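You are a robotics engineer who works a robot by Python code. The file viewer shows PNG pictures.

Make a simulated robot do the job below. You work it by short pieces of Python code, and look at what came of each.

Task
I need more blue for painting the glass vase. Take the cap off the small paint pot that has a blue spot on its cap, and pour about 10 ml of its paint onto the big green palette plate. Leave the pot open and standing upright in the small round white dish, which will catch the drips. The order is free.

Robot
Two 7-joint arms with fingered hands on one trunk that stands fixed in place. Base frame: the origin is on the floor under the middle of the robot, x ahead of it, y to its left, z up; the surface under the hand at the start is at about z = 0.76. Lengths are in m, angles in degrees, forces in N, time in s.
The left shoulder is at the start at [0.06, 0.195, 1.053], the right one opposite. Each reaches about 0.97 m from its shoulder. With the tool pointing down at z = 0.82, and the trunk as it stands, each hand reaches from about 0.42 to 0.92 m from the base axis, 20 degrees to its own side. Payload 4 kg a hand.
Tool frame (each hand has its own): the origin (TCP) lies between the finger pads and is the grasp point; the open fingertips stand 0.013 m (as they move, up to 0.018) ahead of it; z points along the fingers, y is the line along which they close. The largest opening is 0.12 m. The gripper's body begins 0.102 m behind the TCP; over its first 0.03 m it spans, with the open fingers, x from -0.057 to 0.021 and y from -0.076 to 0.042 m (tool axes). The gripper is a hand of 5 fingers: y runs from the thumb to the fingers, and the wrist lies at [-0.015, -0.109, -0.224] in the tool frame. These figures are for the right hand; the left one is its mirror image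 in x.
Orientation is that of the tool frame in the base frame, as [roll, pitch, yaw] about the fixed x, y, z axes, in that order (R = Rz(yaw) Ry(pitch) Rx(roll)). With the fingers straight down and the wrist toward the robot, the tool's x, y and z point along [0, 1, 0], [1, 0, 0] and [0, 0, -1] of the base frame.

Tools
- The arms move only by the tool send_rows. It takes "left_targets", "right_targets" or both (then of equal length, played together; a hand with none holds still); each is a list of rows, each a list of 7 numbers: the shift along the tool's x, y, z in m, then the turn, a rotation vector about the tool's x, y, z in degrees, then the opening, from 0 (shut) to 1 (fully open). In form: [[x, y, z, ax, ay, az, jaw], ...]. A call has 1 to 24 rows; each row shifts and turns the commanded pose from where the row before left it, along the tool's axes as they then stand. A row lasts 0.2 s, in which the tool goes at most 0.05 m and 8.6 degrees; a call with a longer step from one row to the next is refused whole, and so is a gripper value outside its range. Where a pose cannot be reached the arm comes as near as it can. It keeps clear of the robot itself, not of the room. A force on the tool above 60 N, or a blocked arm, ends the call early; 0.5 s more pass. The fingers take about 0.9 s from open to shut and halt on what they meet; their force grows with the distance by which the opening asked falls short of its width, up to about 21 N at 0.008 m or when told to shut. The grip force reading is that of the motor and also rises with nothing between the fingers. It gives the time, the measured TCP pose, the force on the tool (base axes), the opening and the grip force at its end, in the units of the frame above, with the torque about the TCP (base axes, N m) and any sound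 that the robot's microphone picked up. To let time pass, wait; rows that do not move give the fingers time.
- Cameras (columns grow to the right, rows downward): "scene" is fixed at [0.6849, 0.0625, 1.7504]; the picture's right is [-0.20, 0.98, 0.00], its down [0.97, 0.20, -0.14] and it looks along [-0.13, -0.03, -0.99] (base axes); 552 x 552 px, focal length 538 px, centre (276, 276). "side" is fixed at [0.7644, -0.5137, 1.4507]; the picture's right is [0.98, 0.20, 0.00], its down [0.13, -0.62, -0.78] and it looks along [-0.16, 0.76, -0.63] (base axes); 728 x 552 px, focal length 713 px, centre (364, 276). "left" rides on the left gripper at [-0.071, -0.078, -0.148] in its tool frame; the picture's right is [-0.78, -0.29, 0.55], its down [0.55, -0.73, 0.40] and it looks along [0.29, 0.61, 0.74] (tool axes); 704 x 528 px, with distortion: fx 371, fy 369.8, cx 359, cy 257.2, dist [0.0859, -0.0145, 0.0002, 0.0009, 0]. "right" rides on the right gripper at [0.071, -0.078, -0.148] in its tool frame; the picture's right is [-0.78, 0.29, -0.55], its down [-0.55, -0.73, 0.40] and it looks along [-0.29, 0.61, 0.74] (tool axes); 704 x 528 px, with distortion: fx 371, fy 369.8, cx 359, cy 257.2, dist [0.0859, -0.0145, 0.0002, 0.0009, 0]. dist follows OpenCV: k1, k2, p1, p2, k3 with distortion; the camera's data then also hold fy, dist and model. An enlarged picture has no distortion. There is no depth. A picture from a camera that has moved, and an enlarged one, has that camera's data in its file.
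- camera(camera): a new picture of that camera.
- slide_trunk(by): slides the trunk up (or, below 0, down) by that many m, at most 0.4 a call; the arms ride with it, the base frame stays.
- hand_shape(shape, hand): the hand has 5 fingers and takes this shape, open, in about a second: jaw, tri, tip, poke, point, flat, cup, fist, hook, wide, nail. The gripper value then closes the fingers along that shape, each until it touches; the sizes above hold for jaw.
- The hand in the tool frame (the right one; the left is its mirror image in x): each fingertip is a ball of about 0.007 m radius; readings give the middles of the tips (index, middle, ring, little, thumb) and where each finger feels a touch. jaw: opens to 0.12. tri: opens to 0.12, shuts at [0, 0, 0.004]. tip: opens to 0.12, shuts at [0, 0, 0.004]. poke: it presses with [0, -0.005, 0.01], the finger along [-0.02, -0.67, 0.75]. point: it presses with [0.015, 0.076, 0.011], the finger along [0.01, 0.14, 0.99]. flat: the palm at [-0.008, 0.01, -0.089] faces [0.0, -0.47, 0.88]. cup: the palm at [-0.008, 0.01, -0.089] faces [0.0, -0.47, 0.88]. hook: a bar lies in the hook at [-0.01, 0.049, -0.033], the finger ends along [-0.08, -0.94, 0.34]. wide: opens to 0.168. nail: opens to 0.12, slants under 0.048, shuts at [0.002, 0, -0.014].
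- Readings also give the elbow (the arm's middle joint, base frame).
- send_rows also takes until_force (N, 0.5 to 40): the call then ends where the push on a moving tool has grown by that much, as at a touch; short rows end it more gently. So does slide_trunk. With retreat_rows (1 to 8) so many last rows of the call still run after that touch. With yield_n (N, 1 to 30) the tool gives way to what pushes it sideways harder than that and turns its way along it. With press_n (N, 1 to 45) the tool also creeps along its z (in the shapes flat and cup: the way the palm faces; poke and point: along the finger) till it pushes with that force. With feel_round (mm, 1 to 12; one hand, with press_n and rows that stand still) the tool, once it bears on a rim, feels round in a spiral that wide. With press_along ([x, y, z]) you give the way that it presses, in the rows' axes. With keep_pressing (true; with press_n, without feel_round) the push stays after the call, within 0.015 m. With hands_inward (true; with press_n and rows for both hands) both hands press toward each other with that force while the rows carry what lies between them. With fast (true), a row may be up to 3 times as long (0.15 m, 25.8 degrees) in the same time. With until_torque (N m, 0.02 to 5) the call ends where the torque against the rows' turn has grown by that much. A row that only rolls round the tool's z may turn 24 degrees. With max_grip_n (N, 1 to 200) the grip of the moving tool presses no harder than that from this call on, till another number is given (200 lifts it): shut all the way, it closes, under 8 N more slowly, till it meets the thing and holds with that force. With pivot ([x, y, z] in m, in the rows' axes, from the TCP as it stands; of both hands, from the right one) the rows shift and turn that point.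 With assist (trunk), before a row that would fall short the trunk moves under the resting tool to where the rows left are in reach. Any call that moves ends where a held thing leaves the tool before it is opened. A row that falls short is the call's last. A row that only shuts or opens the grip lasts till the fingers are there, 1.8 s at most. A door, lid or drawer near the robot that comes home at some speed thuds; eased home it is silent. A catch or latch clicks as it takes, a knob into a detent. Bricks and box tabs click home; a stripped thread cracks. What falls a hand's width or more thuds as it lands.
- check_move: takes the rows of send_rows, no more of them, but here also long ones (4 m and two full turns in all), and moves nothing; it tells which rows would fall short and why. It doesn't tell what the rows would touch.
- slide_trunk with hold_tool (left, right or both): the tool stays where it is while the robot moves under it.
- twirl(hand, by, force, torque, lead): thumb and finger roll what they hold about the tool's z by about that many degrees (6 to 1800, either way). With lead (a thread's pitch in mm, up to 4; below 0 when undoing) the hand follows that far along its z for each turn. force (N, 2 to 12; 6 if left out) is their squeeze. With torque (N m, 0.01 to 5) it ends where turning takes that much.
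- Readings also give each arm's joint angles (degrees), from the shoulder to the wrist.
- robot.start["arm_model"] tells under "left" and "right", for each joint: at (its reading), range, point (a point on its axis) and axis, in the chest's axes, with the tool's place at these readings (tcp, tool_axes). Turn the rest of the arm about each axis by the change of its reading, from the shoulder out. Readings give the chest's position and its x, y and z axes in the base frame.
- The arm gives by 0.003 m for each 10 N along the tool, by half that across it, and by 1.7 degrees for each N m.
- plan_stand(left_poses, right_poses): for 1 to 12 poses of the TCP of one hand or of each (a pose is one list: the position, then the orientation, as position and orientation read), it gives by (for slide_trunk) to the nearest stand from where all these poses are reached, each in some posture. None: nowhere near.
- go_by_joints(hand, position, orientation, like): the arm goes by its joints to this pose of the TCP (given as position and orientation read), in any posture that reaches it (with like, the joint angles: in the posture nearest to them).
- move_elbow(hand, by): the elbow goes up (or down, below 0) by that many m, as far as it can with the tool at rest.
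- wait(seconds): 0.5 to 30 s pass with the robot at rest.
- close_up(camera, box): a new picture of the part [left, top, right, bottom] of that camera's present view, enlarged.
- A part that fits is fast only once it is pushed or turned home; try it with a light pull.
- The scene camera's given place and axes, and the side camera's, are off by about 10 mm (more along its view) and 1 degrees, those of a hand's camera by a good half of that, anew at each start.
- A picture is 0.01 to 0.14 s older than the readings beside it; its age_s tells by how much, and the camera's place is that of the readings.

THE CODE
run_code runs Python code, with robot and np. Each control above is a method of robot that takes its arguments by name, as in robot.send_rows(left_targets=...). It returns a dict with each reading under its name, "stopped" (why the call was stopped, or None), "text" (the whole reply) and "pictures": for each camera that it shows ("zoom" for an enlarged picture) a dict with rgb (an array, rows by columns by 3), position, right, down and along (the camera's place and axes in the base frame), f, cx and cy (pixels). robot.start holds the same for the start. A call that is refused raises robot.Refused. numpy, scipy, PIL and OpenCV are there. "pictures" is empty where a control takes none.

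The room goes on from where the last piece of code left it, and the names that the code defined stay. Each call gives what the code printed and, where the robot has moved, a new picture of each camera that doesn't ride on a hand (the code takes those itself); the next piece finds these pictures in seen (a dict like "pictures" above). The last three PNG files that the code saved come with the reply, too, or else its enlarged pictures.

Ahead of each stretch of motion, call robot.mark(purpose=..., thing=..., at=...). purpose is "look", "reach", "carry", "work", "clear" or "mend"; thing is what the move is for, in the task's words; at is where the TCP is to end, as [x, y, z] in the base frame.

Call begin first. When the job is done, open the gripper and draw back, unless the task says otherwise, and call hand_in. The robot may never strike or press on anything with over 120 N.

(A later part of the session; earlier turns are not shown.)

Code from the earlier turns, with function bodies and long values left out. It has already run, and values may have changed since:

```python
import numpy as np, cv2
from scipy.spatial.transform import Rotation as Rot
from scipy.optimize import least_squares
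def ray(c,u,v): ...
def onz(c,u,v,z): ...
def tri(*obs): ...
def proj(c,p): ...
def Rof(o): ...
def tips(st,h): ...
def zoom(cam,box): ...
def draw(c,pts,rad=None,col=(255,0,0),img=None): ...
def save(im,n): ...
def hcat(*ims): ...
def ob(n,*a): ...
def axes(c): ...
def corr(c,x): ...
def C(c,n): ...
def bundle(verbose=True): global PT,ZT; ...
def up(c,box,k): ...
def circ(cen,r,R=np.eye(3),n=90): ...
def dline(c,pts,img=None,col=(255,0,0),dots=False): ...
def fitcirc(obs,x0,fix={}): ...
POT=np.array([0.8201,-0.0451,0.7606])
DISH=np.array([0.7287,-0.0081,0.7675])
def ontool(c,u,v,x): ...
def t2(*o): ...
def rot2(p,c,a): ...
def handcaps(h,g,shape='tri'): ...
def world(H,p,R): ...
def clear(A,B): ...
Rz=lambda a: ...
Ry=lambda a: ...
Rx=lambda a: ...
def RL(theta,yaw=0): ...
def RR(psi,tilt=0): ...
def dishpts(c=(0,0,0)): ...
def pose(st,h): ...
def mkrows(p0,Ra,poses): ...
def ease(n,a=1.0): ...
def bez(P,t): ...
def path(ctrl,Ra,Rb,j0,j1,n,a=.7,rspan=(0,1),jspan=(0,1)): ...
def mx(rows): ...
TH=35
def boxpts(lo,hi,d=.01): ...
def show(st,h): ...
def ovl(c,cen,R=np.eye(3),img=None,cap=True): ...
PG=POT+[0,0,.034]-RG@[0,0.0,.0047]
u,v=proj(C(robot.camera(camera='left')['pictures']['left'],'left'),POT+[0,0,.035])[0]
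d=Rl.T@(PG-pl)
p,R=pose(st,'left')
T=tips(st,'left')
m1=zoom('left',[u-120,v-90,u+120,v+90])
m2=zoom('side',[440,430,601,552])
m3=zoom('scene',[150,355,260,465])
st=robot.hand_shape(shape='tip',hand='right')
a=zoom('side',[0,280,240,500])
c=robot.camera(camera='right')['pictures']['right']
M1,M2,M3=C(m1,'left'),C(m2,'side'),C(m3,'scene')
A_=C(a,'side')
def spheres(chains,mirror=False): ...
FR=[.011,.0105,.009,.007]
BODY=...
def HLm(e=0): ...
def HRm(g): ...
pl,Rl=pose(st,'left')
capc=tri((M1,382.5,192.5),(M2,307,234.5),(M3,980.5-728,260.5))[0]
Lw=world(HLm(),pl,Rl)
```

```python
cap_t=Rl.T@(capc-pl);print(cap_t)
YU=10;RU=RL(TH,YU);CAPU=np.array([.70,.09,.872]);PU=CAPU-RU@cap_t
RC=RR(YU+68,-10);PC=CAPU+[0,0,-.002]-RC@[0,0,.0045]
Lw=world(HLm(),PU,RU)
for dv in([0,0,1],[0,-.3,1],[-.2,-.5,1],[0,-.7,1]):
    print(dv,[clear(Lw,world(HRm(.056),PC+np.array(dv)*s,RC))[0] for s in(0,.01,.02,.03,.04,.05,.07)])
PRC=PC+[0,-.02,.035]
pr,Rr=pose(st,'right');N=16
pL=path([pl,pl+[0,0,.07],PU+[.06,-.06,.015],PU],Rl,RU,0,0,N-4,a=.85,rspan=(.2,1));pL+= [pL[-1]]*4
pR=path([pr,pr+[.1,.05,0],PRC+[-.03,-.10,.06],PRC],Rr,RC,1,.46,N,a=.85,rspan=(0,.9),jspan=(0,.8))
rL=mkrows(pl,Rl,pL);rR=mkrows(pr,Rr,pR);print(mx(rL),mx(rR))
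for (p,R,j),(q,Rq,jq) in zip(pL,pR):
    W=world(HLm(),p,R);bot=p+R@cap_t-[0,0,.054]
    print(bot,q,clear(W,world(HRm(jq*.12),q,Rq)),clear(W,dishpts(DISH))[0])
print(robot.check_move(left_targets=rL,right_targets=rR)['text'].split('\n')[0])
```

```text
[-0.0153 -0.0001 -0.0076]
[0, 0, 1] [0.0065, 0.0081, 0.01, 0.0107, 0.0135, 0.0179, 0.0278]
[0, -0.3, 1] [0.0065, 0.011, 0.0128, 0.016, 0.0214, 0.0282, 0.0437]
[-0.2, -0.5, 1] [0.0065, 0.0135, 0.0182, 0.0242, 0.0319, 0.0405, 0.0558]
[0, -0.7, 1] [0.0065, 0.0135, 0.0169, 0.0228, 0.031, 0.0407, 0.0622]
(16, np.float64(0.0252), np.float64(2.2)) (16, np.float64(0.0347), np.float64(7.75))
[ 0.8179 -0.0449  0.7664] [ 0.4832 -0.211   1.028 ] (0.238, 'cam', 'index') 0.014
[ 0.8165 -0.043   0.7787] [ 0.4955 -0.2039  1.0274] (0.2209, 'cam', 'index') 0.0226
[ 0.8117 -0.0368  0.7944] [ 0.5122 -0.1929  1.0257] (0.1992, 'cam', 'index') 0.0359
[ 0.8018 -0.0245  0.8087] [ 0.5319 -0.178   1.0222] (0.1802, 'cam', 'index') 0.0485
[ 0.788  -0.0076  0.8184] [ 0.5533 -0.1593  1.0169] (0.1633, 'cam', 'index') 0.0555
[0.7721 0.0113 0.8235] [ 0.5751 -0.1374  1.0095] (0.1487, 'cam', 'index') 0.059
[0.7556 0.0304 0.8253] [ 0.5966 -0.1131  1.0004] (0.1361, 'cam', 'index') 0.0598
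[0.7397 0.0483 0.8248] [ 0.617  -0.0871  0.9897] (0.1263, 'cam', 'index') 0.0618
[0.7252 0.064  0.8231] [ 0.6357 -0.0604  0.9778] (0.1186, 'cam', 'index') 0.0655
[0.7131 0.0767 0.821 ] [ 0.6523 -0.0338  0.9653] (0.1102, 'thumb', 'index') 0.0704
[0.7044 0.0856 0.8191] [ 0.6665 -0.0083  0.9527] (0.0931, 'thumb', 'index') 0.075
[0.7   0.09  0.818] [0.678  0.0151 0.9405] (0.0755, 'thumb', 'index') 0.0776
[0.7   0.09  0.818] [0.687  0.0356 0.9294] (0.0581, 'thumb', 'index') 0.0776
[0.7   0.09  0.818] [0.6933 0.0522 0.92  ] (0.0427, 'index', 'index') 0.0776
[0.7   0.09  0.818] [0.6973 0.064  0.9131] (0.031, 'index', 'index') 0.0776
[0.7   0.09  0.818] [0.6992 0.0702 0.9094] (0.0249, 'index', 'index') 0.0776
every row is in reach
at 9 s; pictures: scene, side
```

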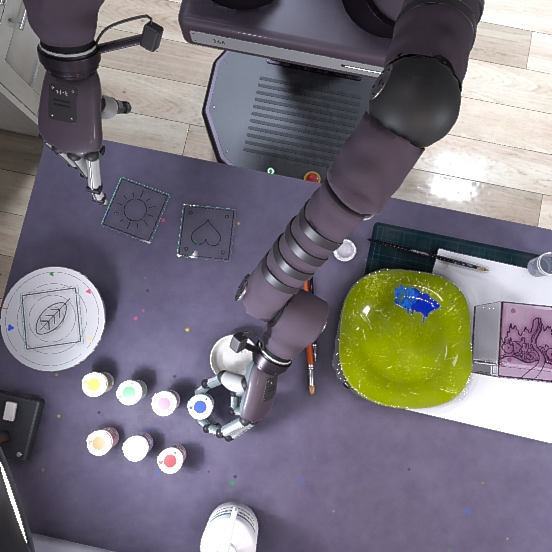

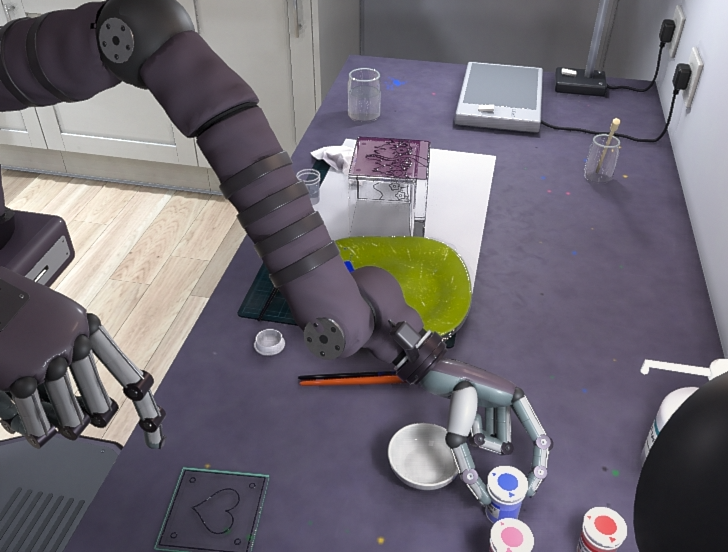

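```python
robot.mark(purpose='carry',thing='small paint pot with the blue spot, to the right hand for uncapping',at=[float(x) for x in PU])
st=robot.send_rows(left_targets=rL,right_targets=rR);show(st,'left');show(st,'right')
pl,Rl=pose(st,'left');pr,Rr=pose(st,'right');print(pl-PU,pr-PRC)
capc=pl+Rl@cap_t
def look(cam,pt,w,h=None):
    c=robot.camera(camera=cam)['pictures'][cam];H_,W_=c['rgb'].shape[:2];h=h or w*H_/W_
    u,v=proj(C(c,cam),pt)[0];u=np.clip(u,w/2,W_-w/2);v=np.clip(v,h/2,H_-h/2)
    z=zoom(cam,[u-w/2,v-h/2,u+w/2,v+h/2]);return C(z,cam)
T=tips(st,'right')[[0,4]]
w1=look('left',capc,260);w2=look('right',capc,240);w3=look('side',capc,150)
bot=capc-[0,0,.0541]
save(ovl(w1,bot,img=draw(w1,T,.007)),'a.png');save(ovl(w2,bot,img=draw(w2,T,.007)),'b.png');save(ovl(w3,bot,img=draw(w3,T,.007)),'c.png')
```

```text
{'position': [0.7001, 0.0934, 0.8552], 'orientation': [-179.6, 55.0, 100.3], 'contact_force': [-0.2, -0.3, -0.5], 'wrist_torque': [-0.01, 0.03, 0.04], 'finger_gap': 0.0294, 'gripper_force': 20.9, 'shape': 'tri', 'fingertips': [[-0.008, 0.0225, 0.0049], [0.0083, 0.0213, 0.0044], [0.0241, -0.0054, -0.0787], [0.0375, -0.0069, -0.0838], [0.0004, -0.0216, 0.0025]], 'touch': [[-0.0086, 0.0187, 0.0022], [0.0085, 0.0185, 0.0078], None, None, [-0.0013, -0.0167, 0.0036]], 'joint angles': [23.4, 45.0, 23.2, 109.4, -43.7, -20.3, 55.0], 'elbow': [0.3148, 0.3589, 1.2337]} stopped None t 13.7
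{'position': [0.6987, 0.0718, 0.9102], 'orientation': [-179.9, 10.2, 168.3], 'contact_force': [0.7, 0.9, 0.1], 'wrist_torque': [-0.04, 0.01, -0.01], 'finger_gap': 0.0541, 'gripper_force': 0.1, 'shape': 'tip', 'fingertips': [[0.0004, 0.0339, 0.0053], [-0.0081, -0.0068, -0.0567], [-0.0236, -0.0098, -0.0664], [-0.0368, -0.0111, -0.0729], [-0.0003, -0.0351, 0.0041]], 'joint angles': [4.4, 56.2, 44.0, 81.3, -44.6, 38.0, -34.3], 'elbow': [0.3674, -0.2531, 1.2191]} stopped None t 13.7
[0.0005 0.0009 0.0001] [-0.0005  0.0016  0.0008]
at 14 s; pictures: scene, side, a.png, b.png, c.png
```

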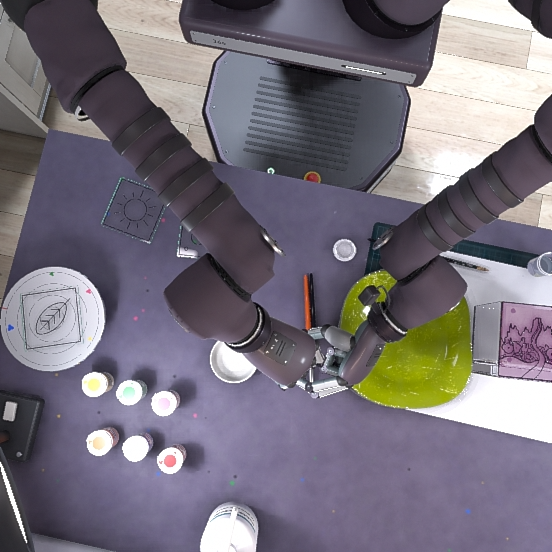

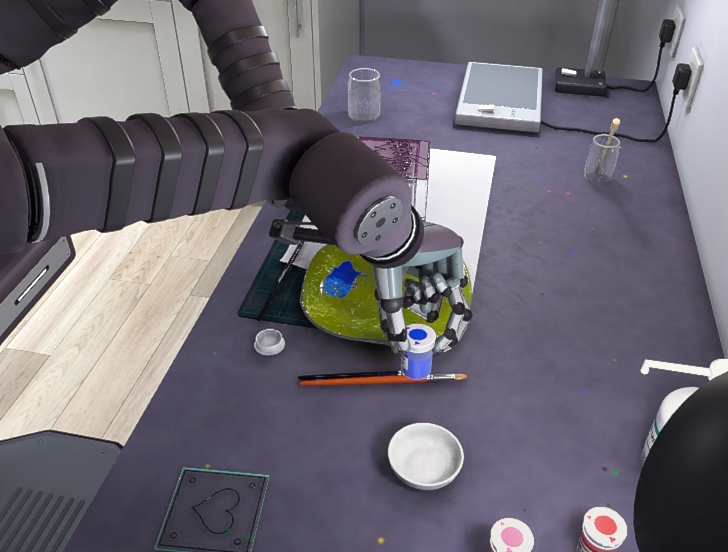

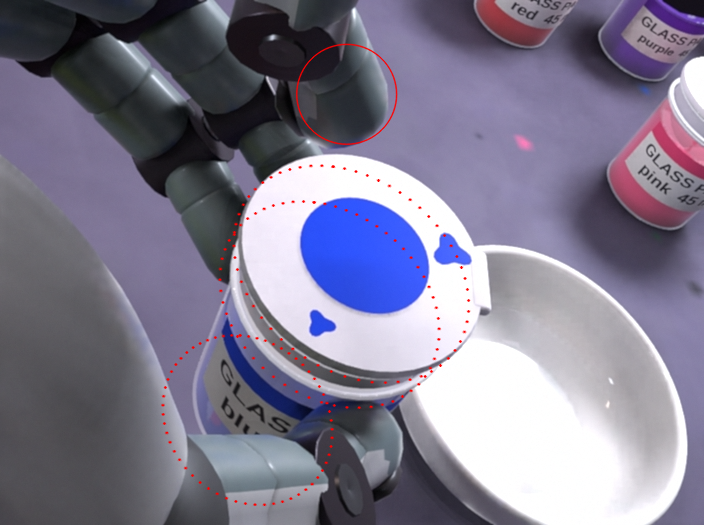

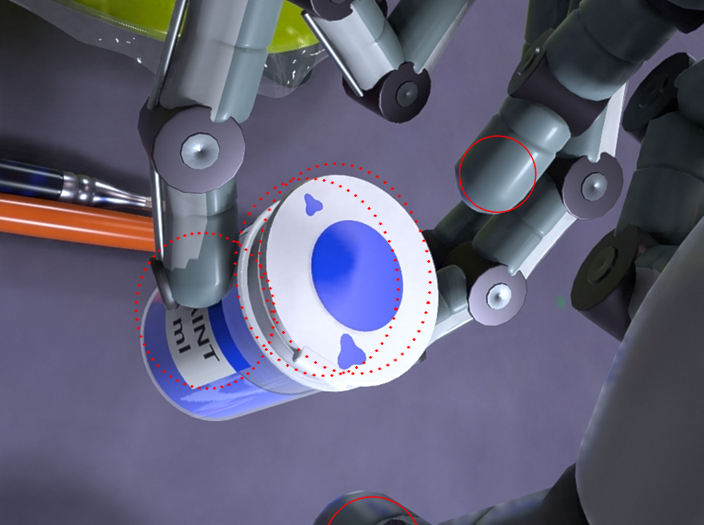

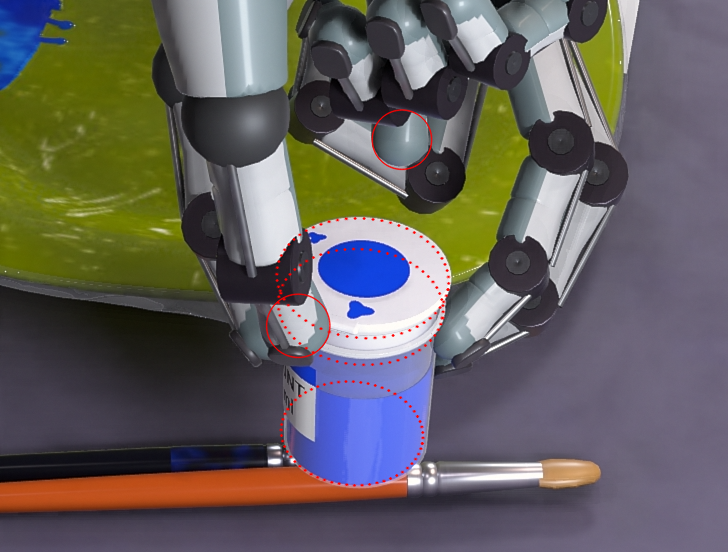

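```python
def Rtilt(ax,ay): return Rot.from_rotvec([ax,ay,0]).as_matrix()
def fitpot(obs,top0,htop=.0541,lines=[]):
    # obs: (cam, h, r, [pixels on that circle]); r=0 -> centre point. lines: (cam,[pixels on the wall silhouette])
    def f(x):
        R=Rtilt(*x[3:5]);n=R[:,2];out=[]
        for c,h_,r_,pts in obs:
            cen=x[:3]+n*(h_-htop)
            for u,v in pts:
                o,d=ray(c,u,v)
                if r_==0: e=np.cross(d,cen-o);out+=list(e*1000)
                else:
                    w=o+d*((cen-o)@n)/(d@n);out.append((np.linalg.norm(w-cen)-r_)*1000*abs(d@n)**.5)
        for c,pts in lines:
            for u,v in pts:
                o,d=ray(c,u,v);m=np.cross(d,n);m/=np.linalg.norm(m);dist=abs((o-x[:3])@m)
                A=np.c_[n,-d,m];s=np.linalg.solve(A,o-x[:3]);h_=htop+s[0]
                out.append((dist-(.0176+.0013*h_/.05))*1000)
        return np.array(out)
    s=least_squares(f,np.r_[top0,0,0],x_scale=[.001]*3+[.02]*2)
    R=Rtilt(*s.x[3:5]);print('top',s.x[:3],'axis',R[:,2],'tilt',np.degrees(np.hypot(*s.x[3:5])).round(1),'rms',np.sqrt(np.mean(s.fun**2)).round(2));return s.x[:3],R
top,Rp=fitpot([(w1,.0541,0,[(365,255)]),(w2,.0541,0,[(357,276)]),(w3,.0541,0,[(364,268)]),
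 (w1,.0541,.0205,[(335,154),(400,172),(455,218),(241,235),(265,305),(330,360),(400,372),(460,350)]),(w2,.0541,.0205,[(330,175),(400,205),(437,290),(420,360),(365,387),(267,260)]),(w3,.0541,.0205,[(360,217),(420,232),(448,272)]),
 (w2,.0005,.0176,[(141,335),(160,390),(190,413),(215,421)]),(w3,.0005,.0176,[(290,450),(320,479),(360,487),(400,478),(422,455)]),(w1,.0005,.0176,[(193,400),(197,425)])],capc,
 lines=[(w2,[(240,417),(290,401)]),(w3,[(435,365),(428,430)]),(w1,[(225,295),(198,370)])])
print(top-capc,'axis in tool',Rl.T@Rp[:,2],'was',Rl.T@[0,0,1],'top in tool',Rl.T@(top-pl))
bot=top-Rp[:,2]*.0541
save(ovl(w1,bot,Rp),'a.png');save(ovl(w2,bot,Rp),'b.png');save(ovl(w3,bot,Rp),'c.png')
```

```text
top [0.7009 0.0894 0.8749] axis [-0.0267  0.0865  0.9959] tilt 5.2 rms 0.69
[ 0.0003 -0.0015  0.0028] axis in tool [-0.7642 -0.0153 -0.6447] was [-0.8192 -0.004  -0.5736] top in tool [-0.0184 -0.     -0.008 ]
at 14 s; pictures: a.png, b.png, c.png
```

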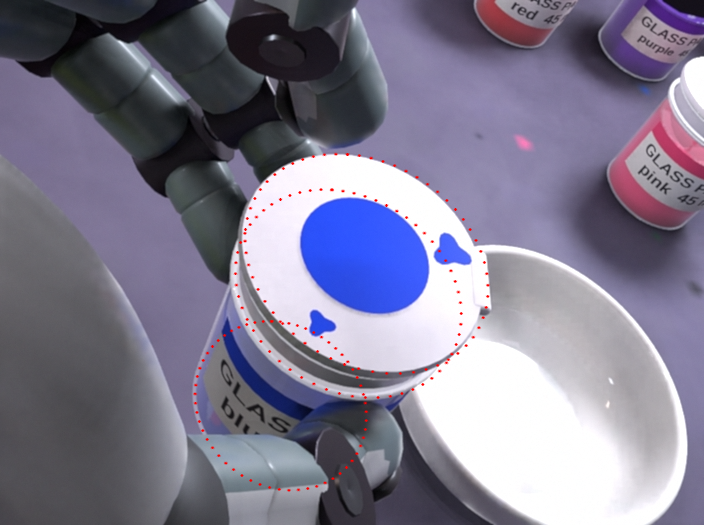

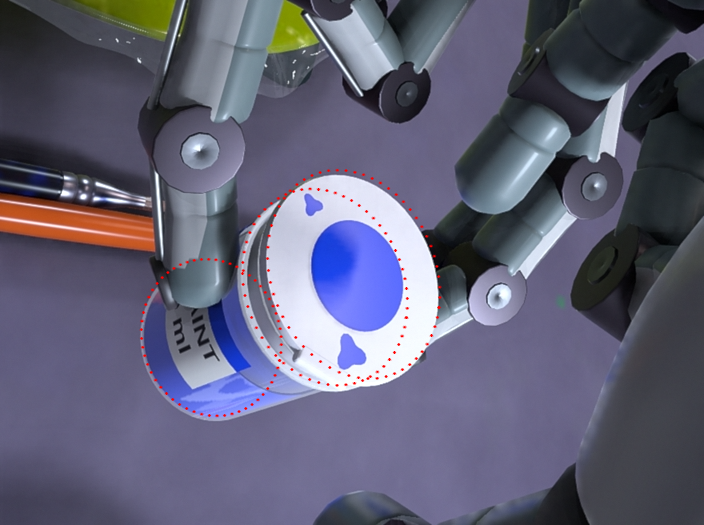

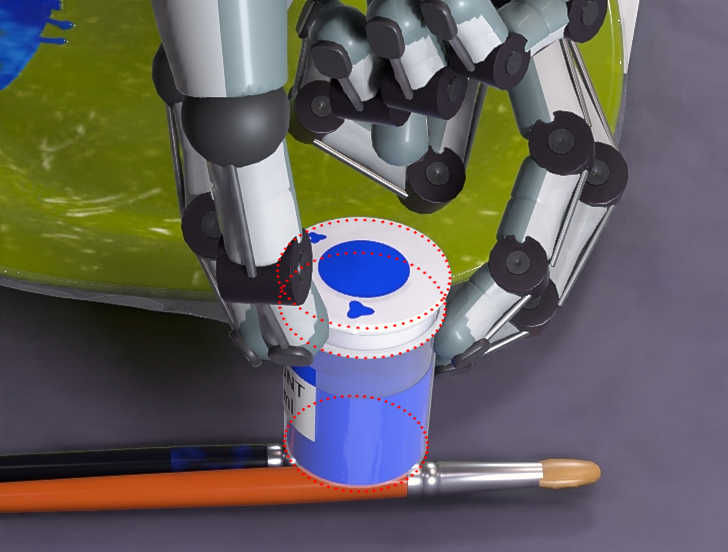

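```python
def align(a_,b_):
    c=np.cross(a_,b_);s=np.linalg.norm(c);return Rot.from_rotvec(c/s*np.arctan2(s,a_@b_)).as_matrix()
cap_t=Rl.T@(top-pl);ax_t=Rl.T@Rp[:,2]
RU=align(Rp[:,2],np.array([0,0,1.]))@Rl;PU=top-RU@cap_t
Lw=world(HLm(),PU,RU)
for tilt in(-25,-20,-15,-10,0):
    print(tilt,[(psi,)+clear(Lw,world(HRm(.052),top+[0,0,-.002]-RR(psi+10,tilt)@[0,0,.0045],RR(psi+10,tilt))) for psi in range(55,85,5)])
# tab direction
for c_,pts in((w1,[(487,252),(490,308)]),(w2,[(303,349),(333,376)])):
    for u_,v_ in pts:
        o,d=ray(c_,u_,v_);w=o+d*((top-o)@Rp[:,2])/(d@Rp[:,2])-top;print(np.degrees(np.arctan2(w[1],w[0])).round(1),np.linalg.norm(w).round(4))
```

```text
-25 [(55, 0.0029, 'thumb', 'index'), (60, 0.0011, 'thumb', 'index'), (65, -0.0006, 'thumb', 'index'), (70, -0.0025, 'thumb', 'index'), (75, -0.0044, 'thumb', 'index'), (80, -0.0061, 'thumb', 'index')]
-20 [(55, 0.0047, 'palm', 'index'), (60, 0.0065, 'palm', 'index'), (65, 0.0046, 'thumb', 'index'), (70, 0.0023, 'thumb', 'index'), (75, 0.0001, 'thumb', 'index'), (80, -0.0023, 'thumb', 'index')]
-15 [(55, 0.0034, 'index', 'index'), (60, 0.0059, 'palm', 'index'), (65, 0.0077, 'palm', 'index'), (70, 0.0072, 'thumb', 'index'), (75, 0.0043, 'thumb', 'index'), (80, 0.0015, 'thumb', 'index')]
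-10 [(55, 0.001, 'index', 'index'), (60, 0.0049, 'index', 'index'), (65, 0.0067, 'index', 'middle'), (70, 0.0078, 'ring', 'index'), (75, 0.0071, 'ring', 'index'), (80, 0.0054, 'thumb', 'index')]
0 [(55, -0.0028, 'index', 'index'), (60, 0.0, 'index', 'index'), (65, 0.0026, 'index', 'middle'), (70, 0.004, 'index', 'middle'), (75, 0.004, 'index', 'ring'), (80, 0.0033, 'index', 'ring')]
-86.2 0.0217
-115.7 0.0212
-115.1 0.0209
-94.4 0.0217
at 14 s; pictures: none, as the robot has not moved
```

```python
RC=RR(78,-10);PC=top+[0,0,-.002]-RC@[0,.0,.0045]
robot.mark(purpose='reach',thing='cap of the blue paint pot',at=[float(x) for x in PC])
pR=path([pr,PC+[0,-.002,.018],PC],Rr,RC,.46,.43,6,a=.9);pL=path([pl,PU],Rl,RU,0,0,3,a=.6);pL+=[pL[-1]]*3
print([clear(world(HLm(),p,R),world(HRm(j*.12),q,Rq))[0] for (p,R,_),(q,Rq,j) in zip(pL,pR)])
st=robot.send_rows(left_targets=mkrows(pl,Rl,pL),right_targets=mkrows(pr,Rr,pR));show(st,'left');show(st,'right')
pl,Rl=pose(st,'left');pr,Rr=pose(st,'right');print(pl-PU,pr-PC)
top=pl+Rl@cap_t;Rp=align(np.array([0,0,1.]),Rl@ax_t);bot=top-Rp[:,2]*.0541
T=tips(st,'right')[[0,4]];print(T-top)
w1=look('left',top,260);w2=look('right',top,240);w3=look('side',top,122)
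save(ovl(w1,bot,Rp,img=draw(w1,T,.007)),'a.png');save(ovl(w2,bot,Rp,img=draw(w2,T,.007)),'b.png');save(ovl(w3,bot,Rp,img=draw(w3,T,.007)),'c.png')
```

```text
[0.0226, 0.0174, 0.0123, 0.0084, 0.0076, 0.008]
{'position': [0.7019, 0.0941, 0.8565], 'orientation': [-178.3, 50.1, 101.2], 'contact_force': [0.3, 0.4, -0.9], 'wrist_torque': [0.0, 0.0, -0.01], 'finger_gap': 0.0294, 'gripper_force': 21.4, 'shape': 'tri', 'fingertips': [[-0.008, 0.0225, 0.0049], [0.0083, 0.0213, 0.0044], [0.0241, -0.0054, -0.0787], [0.0375, -0.0069, -0.0838], [0.0004, -0.0216, 0.0025]], 'touch': [[-0.0092, 0.0184, 0.0032], [0.0086, 0.0173, 0.0082], None, None, [-0.0013, -0.0169, 0.0041]], 'joint angles': [18.2, 42.9, 19.3, 108.8, -39.1, -16.6, 52.5], 'elbow': [0.3151, 0.342, 1.2457]} stopped None t 15.4
{'position': [0.6987, 0.0894, 0.8759], 'orientation': [-179.9, 10.1, 168.3], 'contact_force': [0.7, 0.5, 0.2], 'wrist_torque': [-0.04, 0.02, 0.03], 'finger_gap': 0.0524, 'gripper_force': 0.0, 'shape': 'tip', 'fingertips': [[0.0, 0.0325, 0.0046], [-0.0081, -0.0068, -0.0567], [-0.0236, -0.0098, -0.0664], [-0.0368, -0.0111, -0.0729], [0.0001, -0.034, 0.0039]], 'joint angles': [2.3, 59.3, 41.1, 80.9, -46.3, 34.6, -32.8], 'elbow': [0.3775, -0.2375, 1.2009]} stopped None t 15.4
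[ 0.0023 -0.001   0.0009] [-0.0014 -0.0002 -0.0014]
[[ 0.0029  0.0325 -0.0044]
 [-0.0109 -0.0326 -0.0036]]
at 15 s; pictures: scene, side, a.png, b.png, c.png
```

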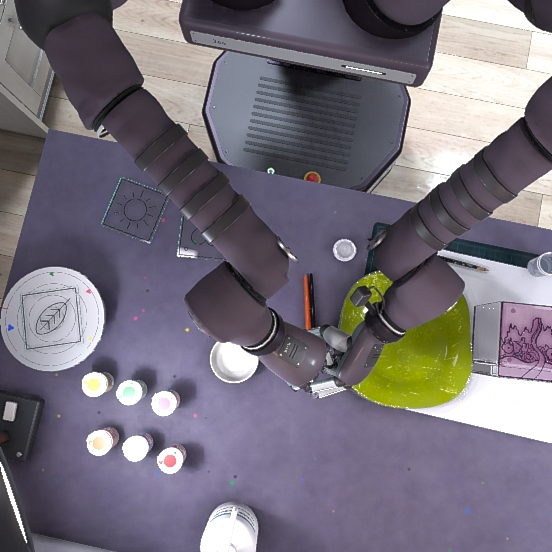

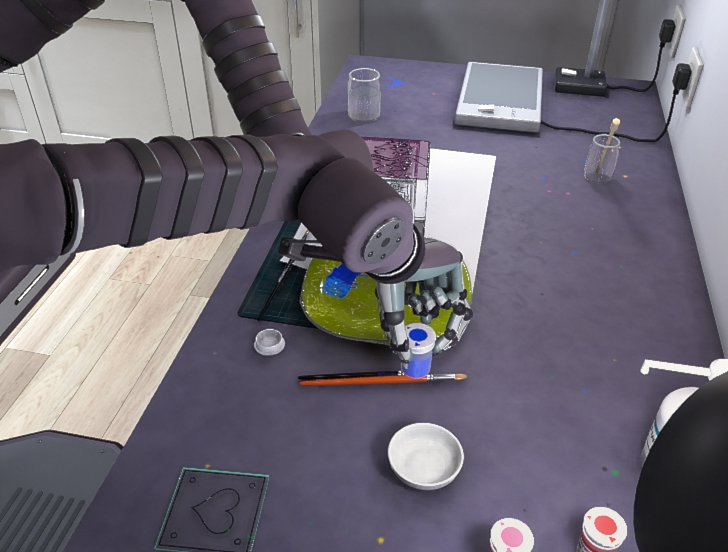

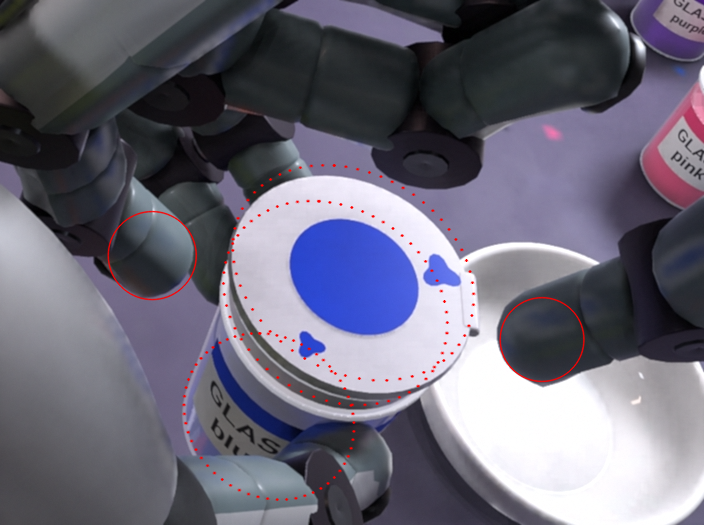

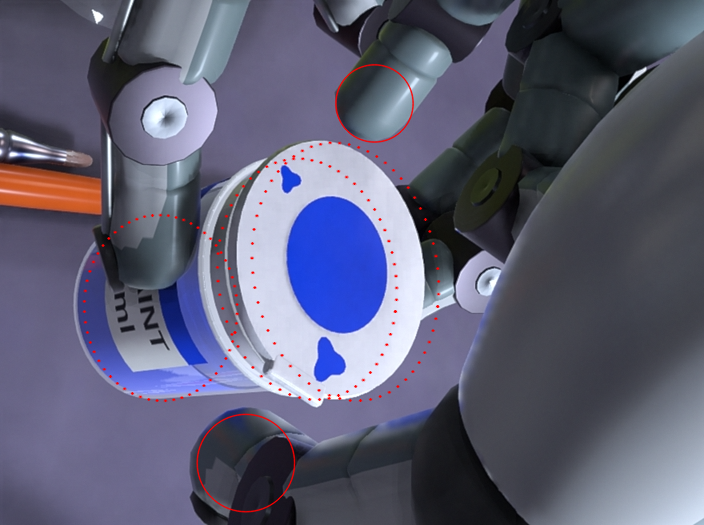

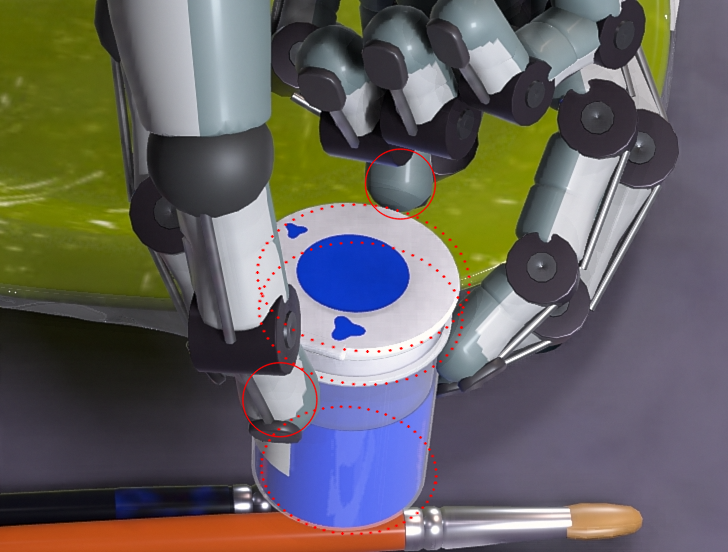

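```python
cc=tri((w1,354,276.5),(w2,337,264.5),(w3,353,273));print('cap',cc,cc[0]-top)
ti=tri((w1,151,257),(w2,376,102),(w3,399,177));print('index',ti,ti[0]-T[0])
tt=tri((w1,541,339),(w2,245,461),(w3,282,399));print('thumb',tt,tt[0]-T[1])
top2,Rp2=fitpot([(w1,.0541,0,[(354,276.5)]),(w2,.0541,0,[(337,264.5)]),(w3,.0541,0,[(353,273)]),
 (w1,.0541,.0202,[(325,176),(400,200),(445,240),(232,255),(255,325),(320,380),(390,394),(450,370)]),(w2,.0541,.0202,[(312,141),(385,175),(424,280),(405,365),(355,399),(238,250)]),(w3,.0541,.0202,[(350,202),(420,222),(459,280)]),
 (w2,.0005,.0176,[(74,305),(92,360),(125,390),(155,398)]),(w3,.0005,.0176,[(254,480),(290,519),(340,531),(390,519),(424,485)]),(w1,.0005,.0176,[(182,415),(187,445)])],top,
 lines=[(w2,[(170,398),(240,396)]),(w3,[(438,385),(429,460)]),(w1,[(215,315),(188,385)])])
print('in tool',Rl.T@(top2-pl),Rl.T@Rp2[:,2],'before',cap_t,ax_t)
print('tips rel cap',ti[0]-top2,tt[0]-top2,'mid in right axes',RR(78).T@((ti[0]+tt[0])/2-top2))
```

```text
cap (array([0.7011, 0.0888, 0.8752]), [0.0001, 0.0007, 0.0006]) [-0.0022  0.0002 -0.0005]
index (array([0.7056, 0.1213, 0.8722]), [0.0004, 0.0004, 0.0005]) [-0.0005  0.0002  0.0009]
thumb (array([0.6926, 0.0562, 0.872 ]), [0.0002, 0.0002, 0.0003]) [ 0.0002  0.0002 -0.0001]
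top [0.701  0.0886 0.8753] axis [-0.003   0.0014  1.    ] tilt 0.2 rms 0.37
in tool [-0.0178 -0.0022 -0.008 ] [-0.7659 -0.0217 -0.6426] before [-0.0184 -0.     -0.008 ] [-0.7642 -0.0153 -0.6447]
tips rel cap [ 0.0046  0.0326 -0.0031] [-0.0085 -0.0325 -0.0034] mid in right axes [ 0.0019 -0.0003  0.0032]
at 15 s; pictures: none, as the robot has not moved
```

```python
top,Rp=top2,Rp2;cap_t=Rl.T@(top-pl);ax_t=Rl.T@Rp[:,2]
d=Rr.T@(RR(78)@[-.0019,0,-.0007])
st=robot.send_rows(right_targets=[[*map(float,d),0,0,0,.405],[0,0,0,0,0,0,.39],[0,0,0,0,0,0,0]]);print(st['text'])
pl,Rl=pose(st,'left');pr,Rr=pose(st,'right')
T=tips(st,'right')[[0,4]];print(T-top);bot=top-Rp[:,2]*.0541
w1=look('left',top,200);w2=look('right',top,200);w3=look('side',top,122)
save(ovl(w1,bot,Rp,img=draw(w1,T,.007)),'a.png');save(ovl(w2,bot,Rp,img=draw(w2,T,.007)),'b.png');save(ovl(w3,bot,Rp,img=draw(w3,T,.007)),'c.png')
```

```text
time: 17.0
left_position: [0.7017, 0.0941, 0.8565]
left_orientation: [-178.5, 50.1, 101.1]
left_contact_force: [-0.9, 0.1, -0.9]
left_mean force: [-0.53, 0.24, -0.21]
left_wrist_torque: [-0.02, -0.07, 0.01]
left_finger_gap: 0.0292
left_gripper_force: 20.5
left_shape: tri
left_fingertips: [[-0.008, 0.0225, 0.0049], [0.0083, 0.0213, 0.0044], [0.0241, -0.0054, -0.0787], [0.0375, -0.0069, -0.0838], [0.0004, -0.0216, 0.0025]]
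left_touch: [[-0.0091, 0.0183, 0.0033], [0.0081, 0.0169, 0.0087], -, -, [-0.0002, -0.0171, 0.0042]]
left_joint angles: [18.2, 42.8, 19.2, 108.9, -39.1, -16.7, 52.4]
left_elbow: [0.3151, 0.342, 1.2457]
right_position: [0.7027, 0.0895, 0.8777]
right_orientation: [-179.9, 10.2, 168.1]
right_contact_force: [1.3, -1.3, 0.0]
right_mean force: [0.47, -0.14, 0.0]
right_wrist_torque: [0.0, -0.02, 0.0]
right_finger_gap: 0.0367
right_gripper_force: 21.3
right_shape: tip
right_fingertips: [[-0.0006, 0.0235, 0.0033], [-0.0081, -0.0071, -0.0668], [-0.024, -0.0084, -0.074], [-0.0374, -0.0087, -0.0813], [-0.0009, -0.0277, 0.004]]
right_touch: [[-0.0003, 0.0207, 0.0046], -, -, -, [0.0014, -0.0221, 0.0033]]
right_joint angles: [2.2, 59.6, 41.3, 80.2, -46.3, 35.0, -33.1]
right_elbow: [0.3807, -0.2347, 1.2007]
right joints allow a turn about the tool's z of: [80.0, -50.0]
trunk travel left (down, up): [-0.475, 0.115]
chest position: [0.0033, 0.0004, 1.0526]
chest axes: [[1.0, 0.0, -0.0028], [0.0, 1.0, -0.0006], [0.0028, 0.0006, 1.0]]
[[ 0.0077  0.0236 -0.0008]
 [-0.0025 -0.0266 -0.0013]]
at 17 s; pictures: scene, side, a.png, b.png, c.png
```

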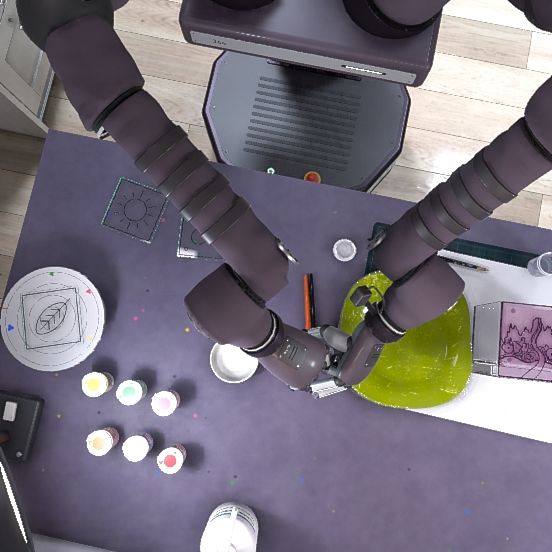

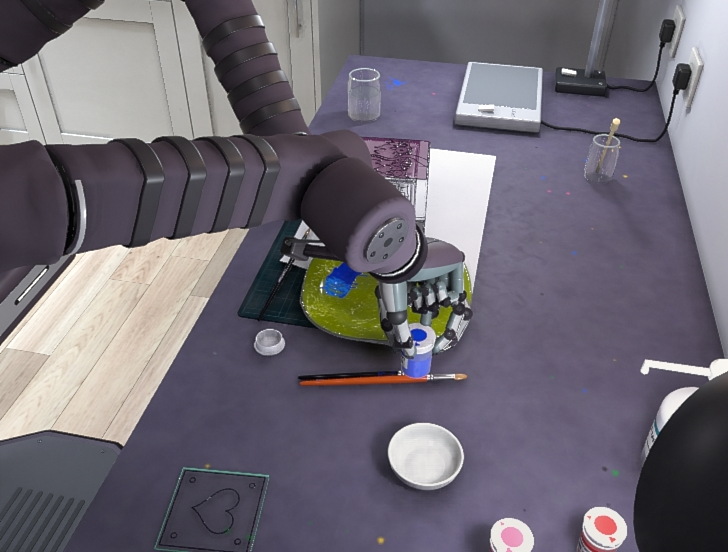

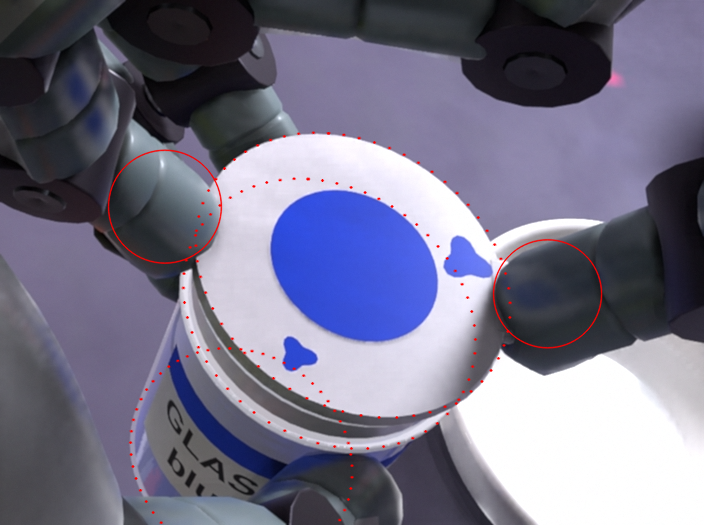

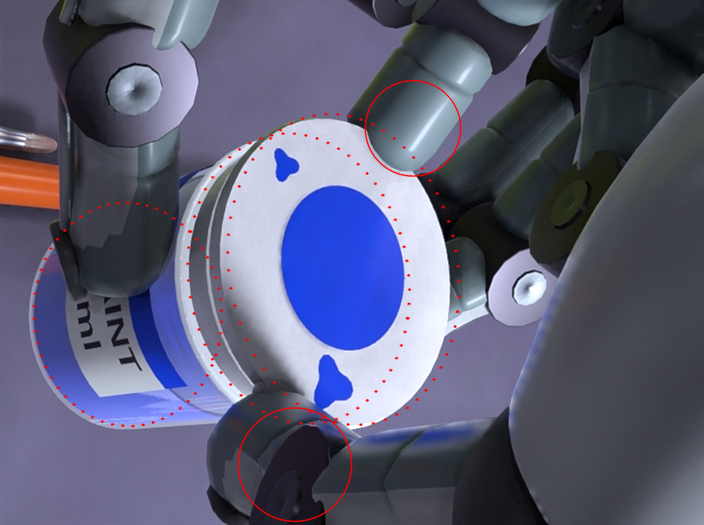

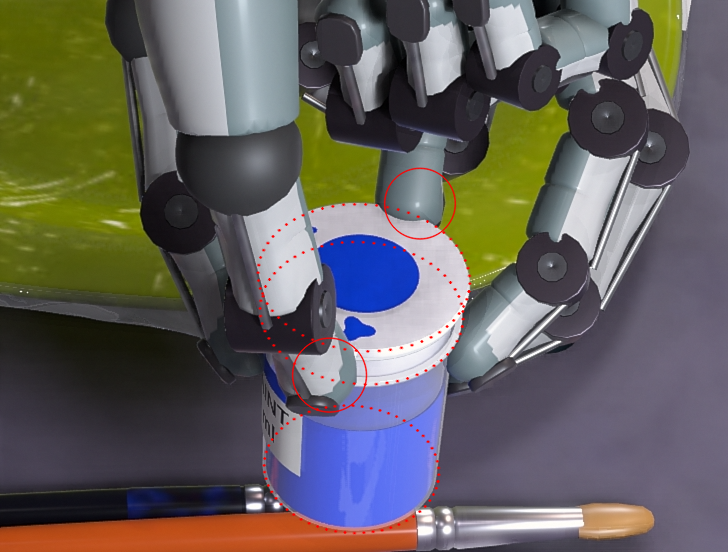

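```python
upv=Rr.T@np.array([0,0,1.])
robot.mark(purpose='work',thing='cap of the blue paint pot',at=[float(x) for x in pr+[0,0,.024]])
rows=[[*map(float,upv*s),0,0,0,0] for s in(.002,.002,.003,.003,.003,.003,.004,.004)]
st=robot.send_rows(right_targets=rows,until_force=15);print(st['text'])
pl,Rl=pose(st,'left');pr,Rr=pose(st,'right')
w1=look('left',top+[0,0,.005],260);w2=look('right',top+[0,0,.005],260);w3=look('side',top,122)
save(w1['rgb'],'a.png');save(w2['rgb'],'b.png');save(w3['rgb'],'c.png')
```

```text
time: 18.7
left_position: [0.7001, 0.0952, 0.8562]
left_orientation: [-178.3, 50.1, 101.2]
left_contact_force: [0.4, -0.5, -0.6]
left_wrist_torque: [-0.01, -0.01, 0.01]
left_finger_gap: 0.028
left_gripper_force: 20.8
left_shape: tri
left_fingertips: [[-0.0079, 0.0218, 0.0055], [0.0083, 0.0213, 0.0044], [0.0241, -0.0054, -0.0787], [0.0375, -0.0069, -0.0838], [0.0003, -0.0229, 0.0041]]
left_touch: [[-0.009, 0.018, 0.0038], [0.0091, 0.0169, 0.0095], -, -, [0.0004, -0.0185, 0.0042]]
left_joint angles: [18.3, 42.8, 19.4, 108.8, -39.3, -16.5, 52.5]
left_elbow: [0.3151, 0.342, 1.2457]
right_position: [0.7029, 0.0898, 0.8892]
right_orientation: [-179.8, 10.1, 168.1]
right_contact_force: [0.5, -0.1, -0.4]
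right_wrist_torque: [0.02, -0.01, 0.02]
right_finger_gap: 0.0081
right_gripper_force: 21.0
right_shape: tip
right_fingertips: [[0.0011, 0.0032, 0.0009], [-0.0074, -0.005, -0.0705], [-0.0251, -0.0057, -0.0793], [-0.0376, -0.0056, -0.0833], [-0.0001, -0.006, 0.0014]]
right_joint angles: [2.1, 59.0, 41.9, 79.6, -45.6, 36.3, -33.3]
right_elbow: [0.3771, -0.2394, 1.2045]
right joints allow a turn about the tool's z of: [90.0, -50.0]
trunk travel left (down, up): [-0.475, 0.115]
chest position: [0.0034, 0.0005, 1.0526]
chest axes: [[1.0, 0.0, -0.0028], [0.0, 1.0, -0.0006], [0.0028, 0.0006, 1.0]]
heard: pop
stopped in row 6 (right hand): the held thing left the tool; the commanded pose is now the measured one
at 19 s; pictures: scene, side, a.png, b.png, c.png
```

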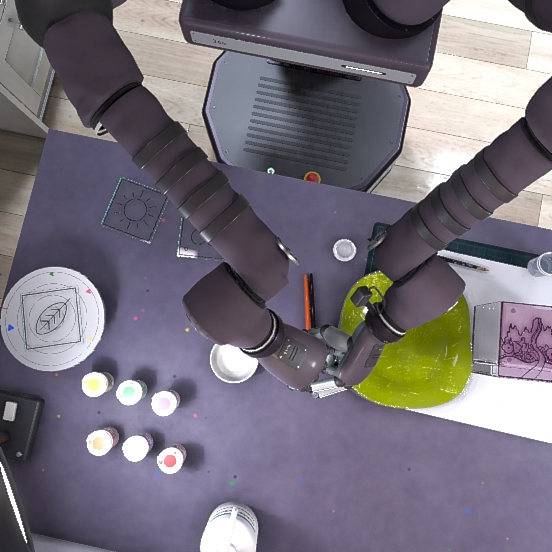

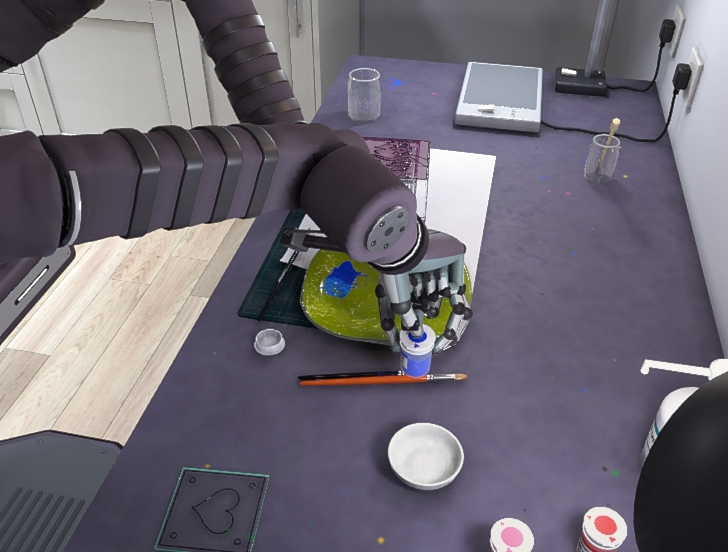

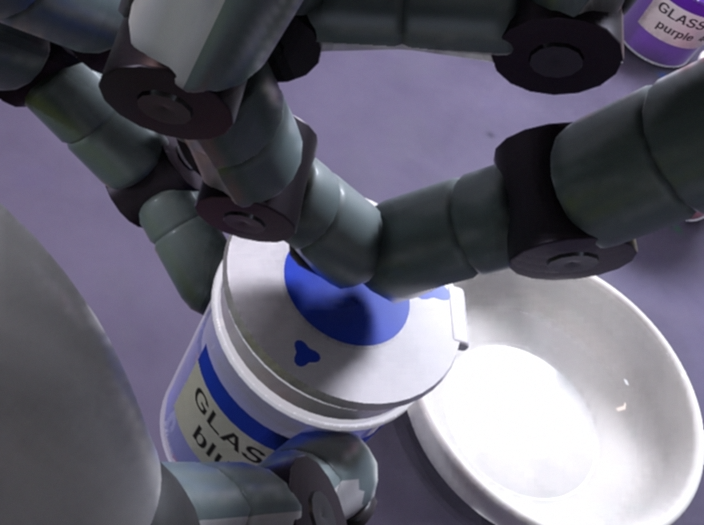

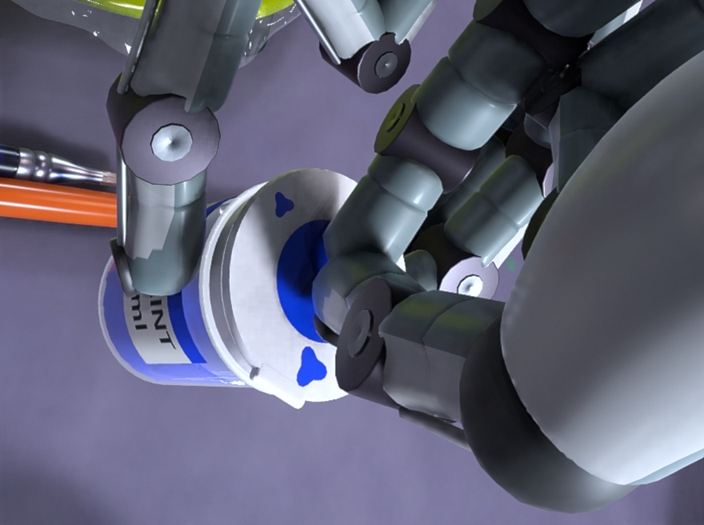

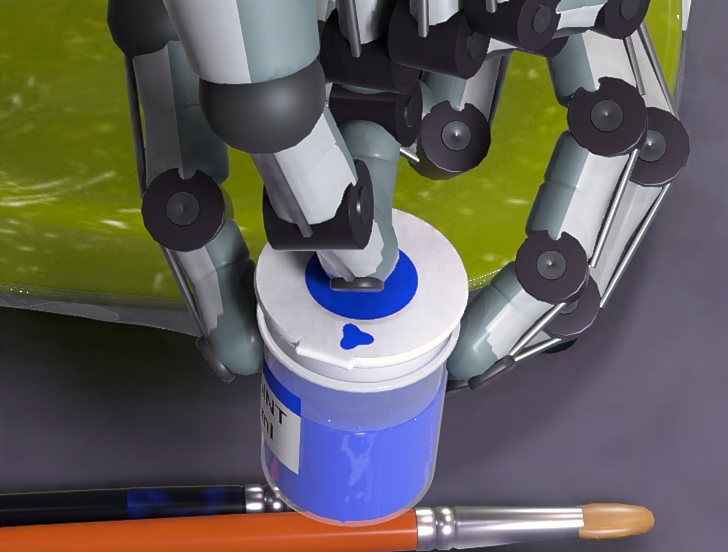

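```python
top3,Rp3=fitpot([(w3,.0541,0,[(361.5,280.5)]),
 (w1,.0541,.0202,[(228,262),(245,325),(310,385),(385,404),(440,380)]),(w2,.0541,.0202,[(305,168),(345,174),(230,270),(255,190),(330,402)]),(w3,.0541,.0202,[(410,214),(450,243),(467,290),(440,338),(385,358),(258,275),(275,325)])],top)
print('cap only');
top4,Rp4=fitpot([(w2,.0005,.0176,[(98,310),(112,352),(140,376),(165,384)]),(w3,.0005,.0176,[(264,475),(295,513),(345,526),(395,514),(431,475)]),(w1,.0005,.0176,[(160,420),(165,452)]),
 (w3,.0437,.0198,[(275,352),(310,379),(360,391),(410,384),(448,355)]),(w1,.0437,.0198,[(211,300),(230,355),(280,405),(340,431),(385,425)]),(w2,.0437,.0198,[(199,280),(208,335),(235,375),(220,212)])],top,
 lines=[(w2,[(180,385),(240,386)]),(w3,[(446,390),(436,455)]),(w1,[(203,320),(168,392)])])
print(top3-top4, Rl.T@(top4-pl),Rl.T@Rp4[:,2])
print(tips(st,'right')[[0,4]]-top3)
w4=look('right',top,120);w5=look('left',top,160);save(w4['rgb'],'a.png');save(w5['rgb'],'b.png')
```

```text
top [0.7009 0.0876 0.8744] axis [-0.0548 -0.0539  0.997 ] tilt 4.4 rms 0.41
cap only
top [0.7002 0.0876 0.8752] axis [ 0.0057 -0.0511  0.9987] tilt 2.9 rms 0.49
[ 0.0007  0.     -0.0008] [-0.0194 -0.0015 -0.0064] [-0.799  -0.0222 -0.6009]
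[[ 0.0017  0.0055  0.0137]
 [ 0.0011 -0.0037  0.0134]]
at 19 s; pictures: a.png, b.png
```

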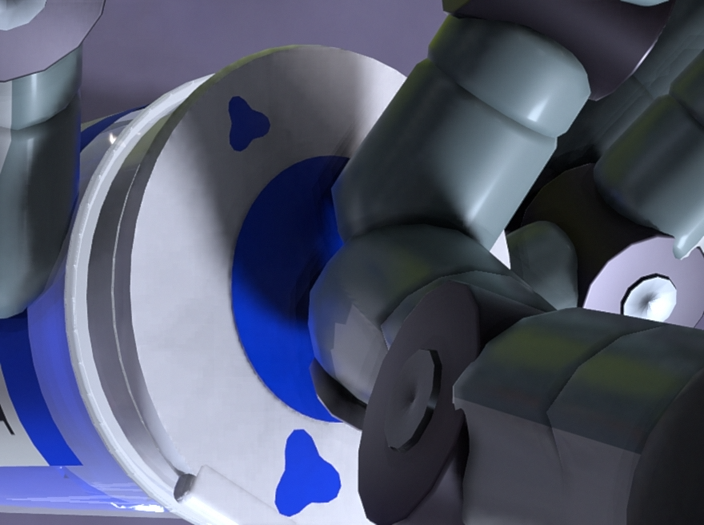

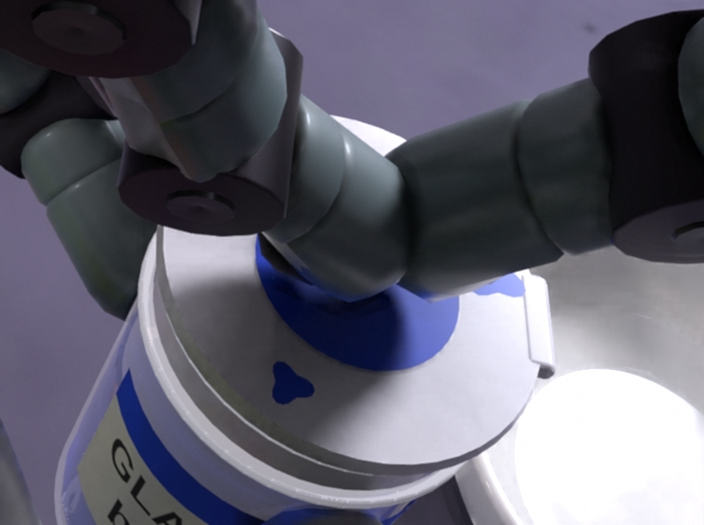

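```python
top=np.array([0.7006,0.0876,0.8748]);ax=Rp4[:,2]
RC=align(np.array([0,0,1.]),ax)@RR(78,-10);PC=top-ax*.003-RC@[0,0.001,.004]
print(clear(world(HLm(),pl,Rl),world(HRm(.052),PC,RC)),clear(world(HLm(),pl,Rl),world(HRm(.052),pr,Rr)))
robot.mark(purpose='mend',thing='cap of the blue paint pot',at=[float(x) for x in PC])
pR=[(pr,Rr,.43)]+path([pr,PC],Rr,RC,.43,.43,4,a=.9)
st=robot.send_rows(right_targets=mkrows(pr,Rr,pR));show(st,'left');show(st,'right')
pl,Rl=pose(st,'left');pr,Rr=pose(st,'right');print(pr-PC)
T=tips(st,'right')[[0,4]];print(T-top);bot=top-ax*.0541
w1=look('left',top,260);w2=look('right',top,240);w3=look('side',top,122)
save(ovl(w1,bot,Rp4,img=draw(w1,T,.007)),'a.png');save(ovl(w2,bot,Rp4,img=draw(w2,T,.007)),'b.png');save(ovl(w3,bot,Rp4,img=draw(w3,T,.007)),'c.png')
```

```text
(0.0104, 'ring', 'index') (0.0059, 'palm', 'index')
{'position': [0.6999, 0.095, 0.8562], 'orientation': [-178.3, 50.1, 101.2], 'contact_force': [-0.2, 0.3, -0.8], 'wrist_torque': [0.0, 0.02, -0.01], 'finger_gap': 0.028, 'gripper_force': 21.2, 'shape': 'tri', 'fingertips': [[-0.0079, 0.0218, 0.0055], [0.0096, 0.0199, 0.0039], [0.0241, -0.0054, -0.0787], [0.0375, -0.0069, -0.0838], [0.0001, -0.0234, 0.0024]], 'touch': [[-0.0096, 0.0184, 0.0037], [0.0075, 0.0168, 0.0073], None, None, [-0.0009, -0.0182, 0.004]], 'joint angles': [18.3, 42.8, 19.4, 108.8, -39.3, -16.6, 52.5], 'elbow': [0.3151, 0.342, 1.2457]} stopped None t 21.0
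{'position': [0.6979, 0.0862, 0.8751], 'orientation': [177.1, 9.0, 167.7], 'contact_force': [0.2, 0.4, -0.4], 'wrist_torque': [0.0, 0.01, -0.04], 'finger_gap': 0.0531, 'gripper_force': 0.0, 'shape': 'tip', 'fingertips': [[0.0004, 0.0325, 0.0055], [-0.0077, -0.0069, -0.0555], [-0.0238, -0.0106, -0.0659], [-0.0367, -0.0108, -0.0732], [0.0002, -0.0336, 0.0045]], 'joint angles': [5.2, 59.5, 43.2, 82.0, -44.3, 33.1, -35.1], 'elbow': [0.3814, -0.2497, 1.1965]} stopped None t 21.0
[-0.0018 -0.0005 -0.0006]
[[ 0.0045  0.0305 -0.0036]
 [-0.009  -0.0341 -0.0058]]
at 21 s; pictures: scene, side, a.png, b.png, c.png
```

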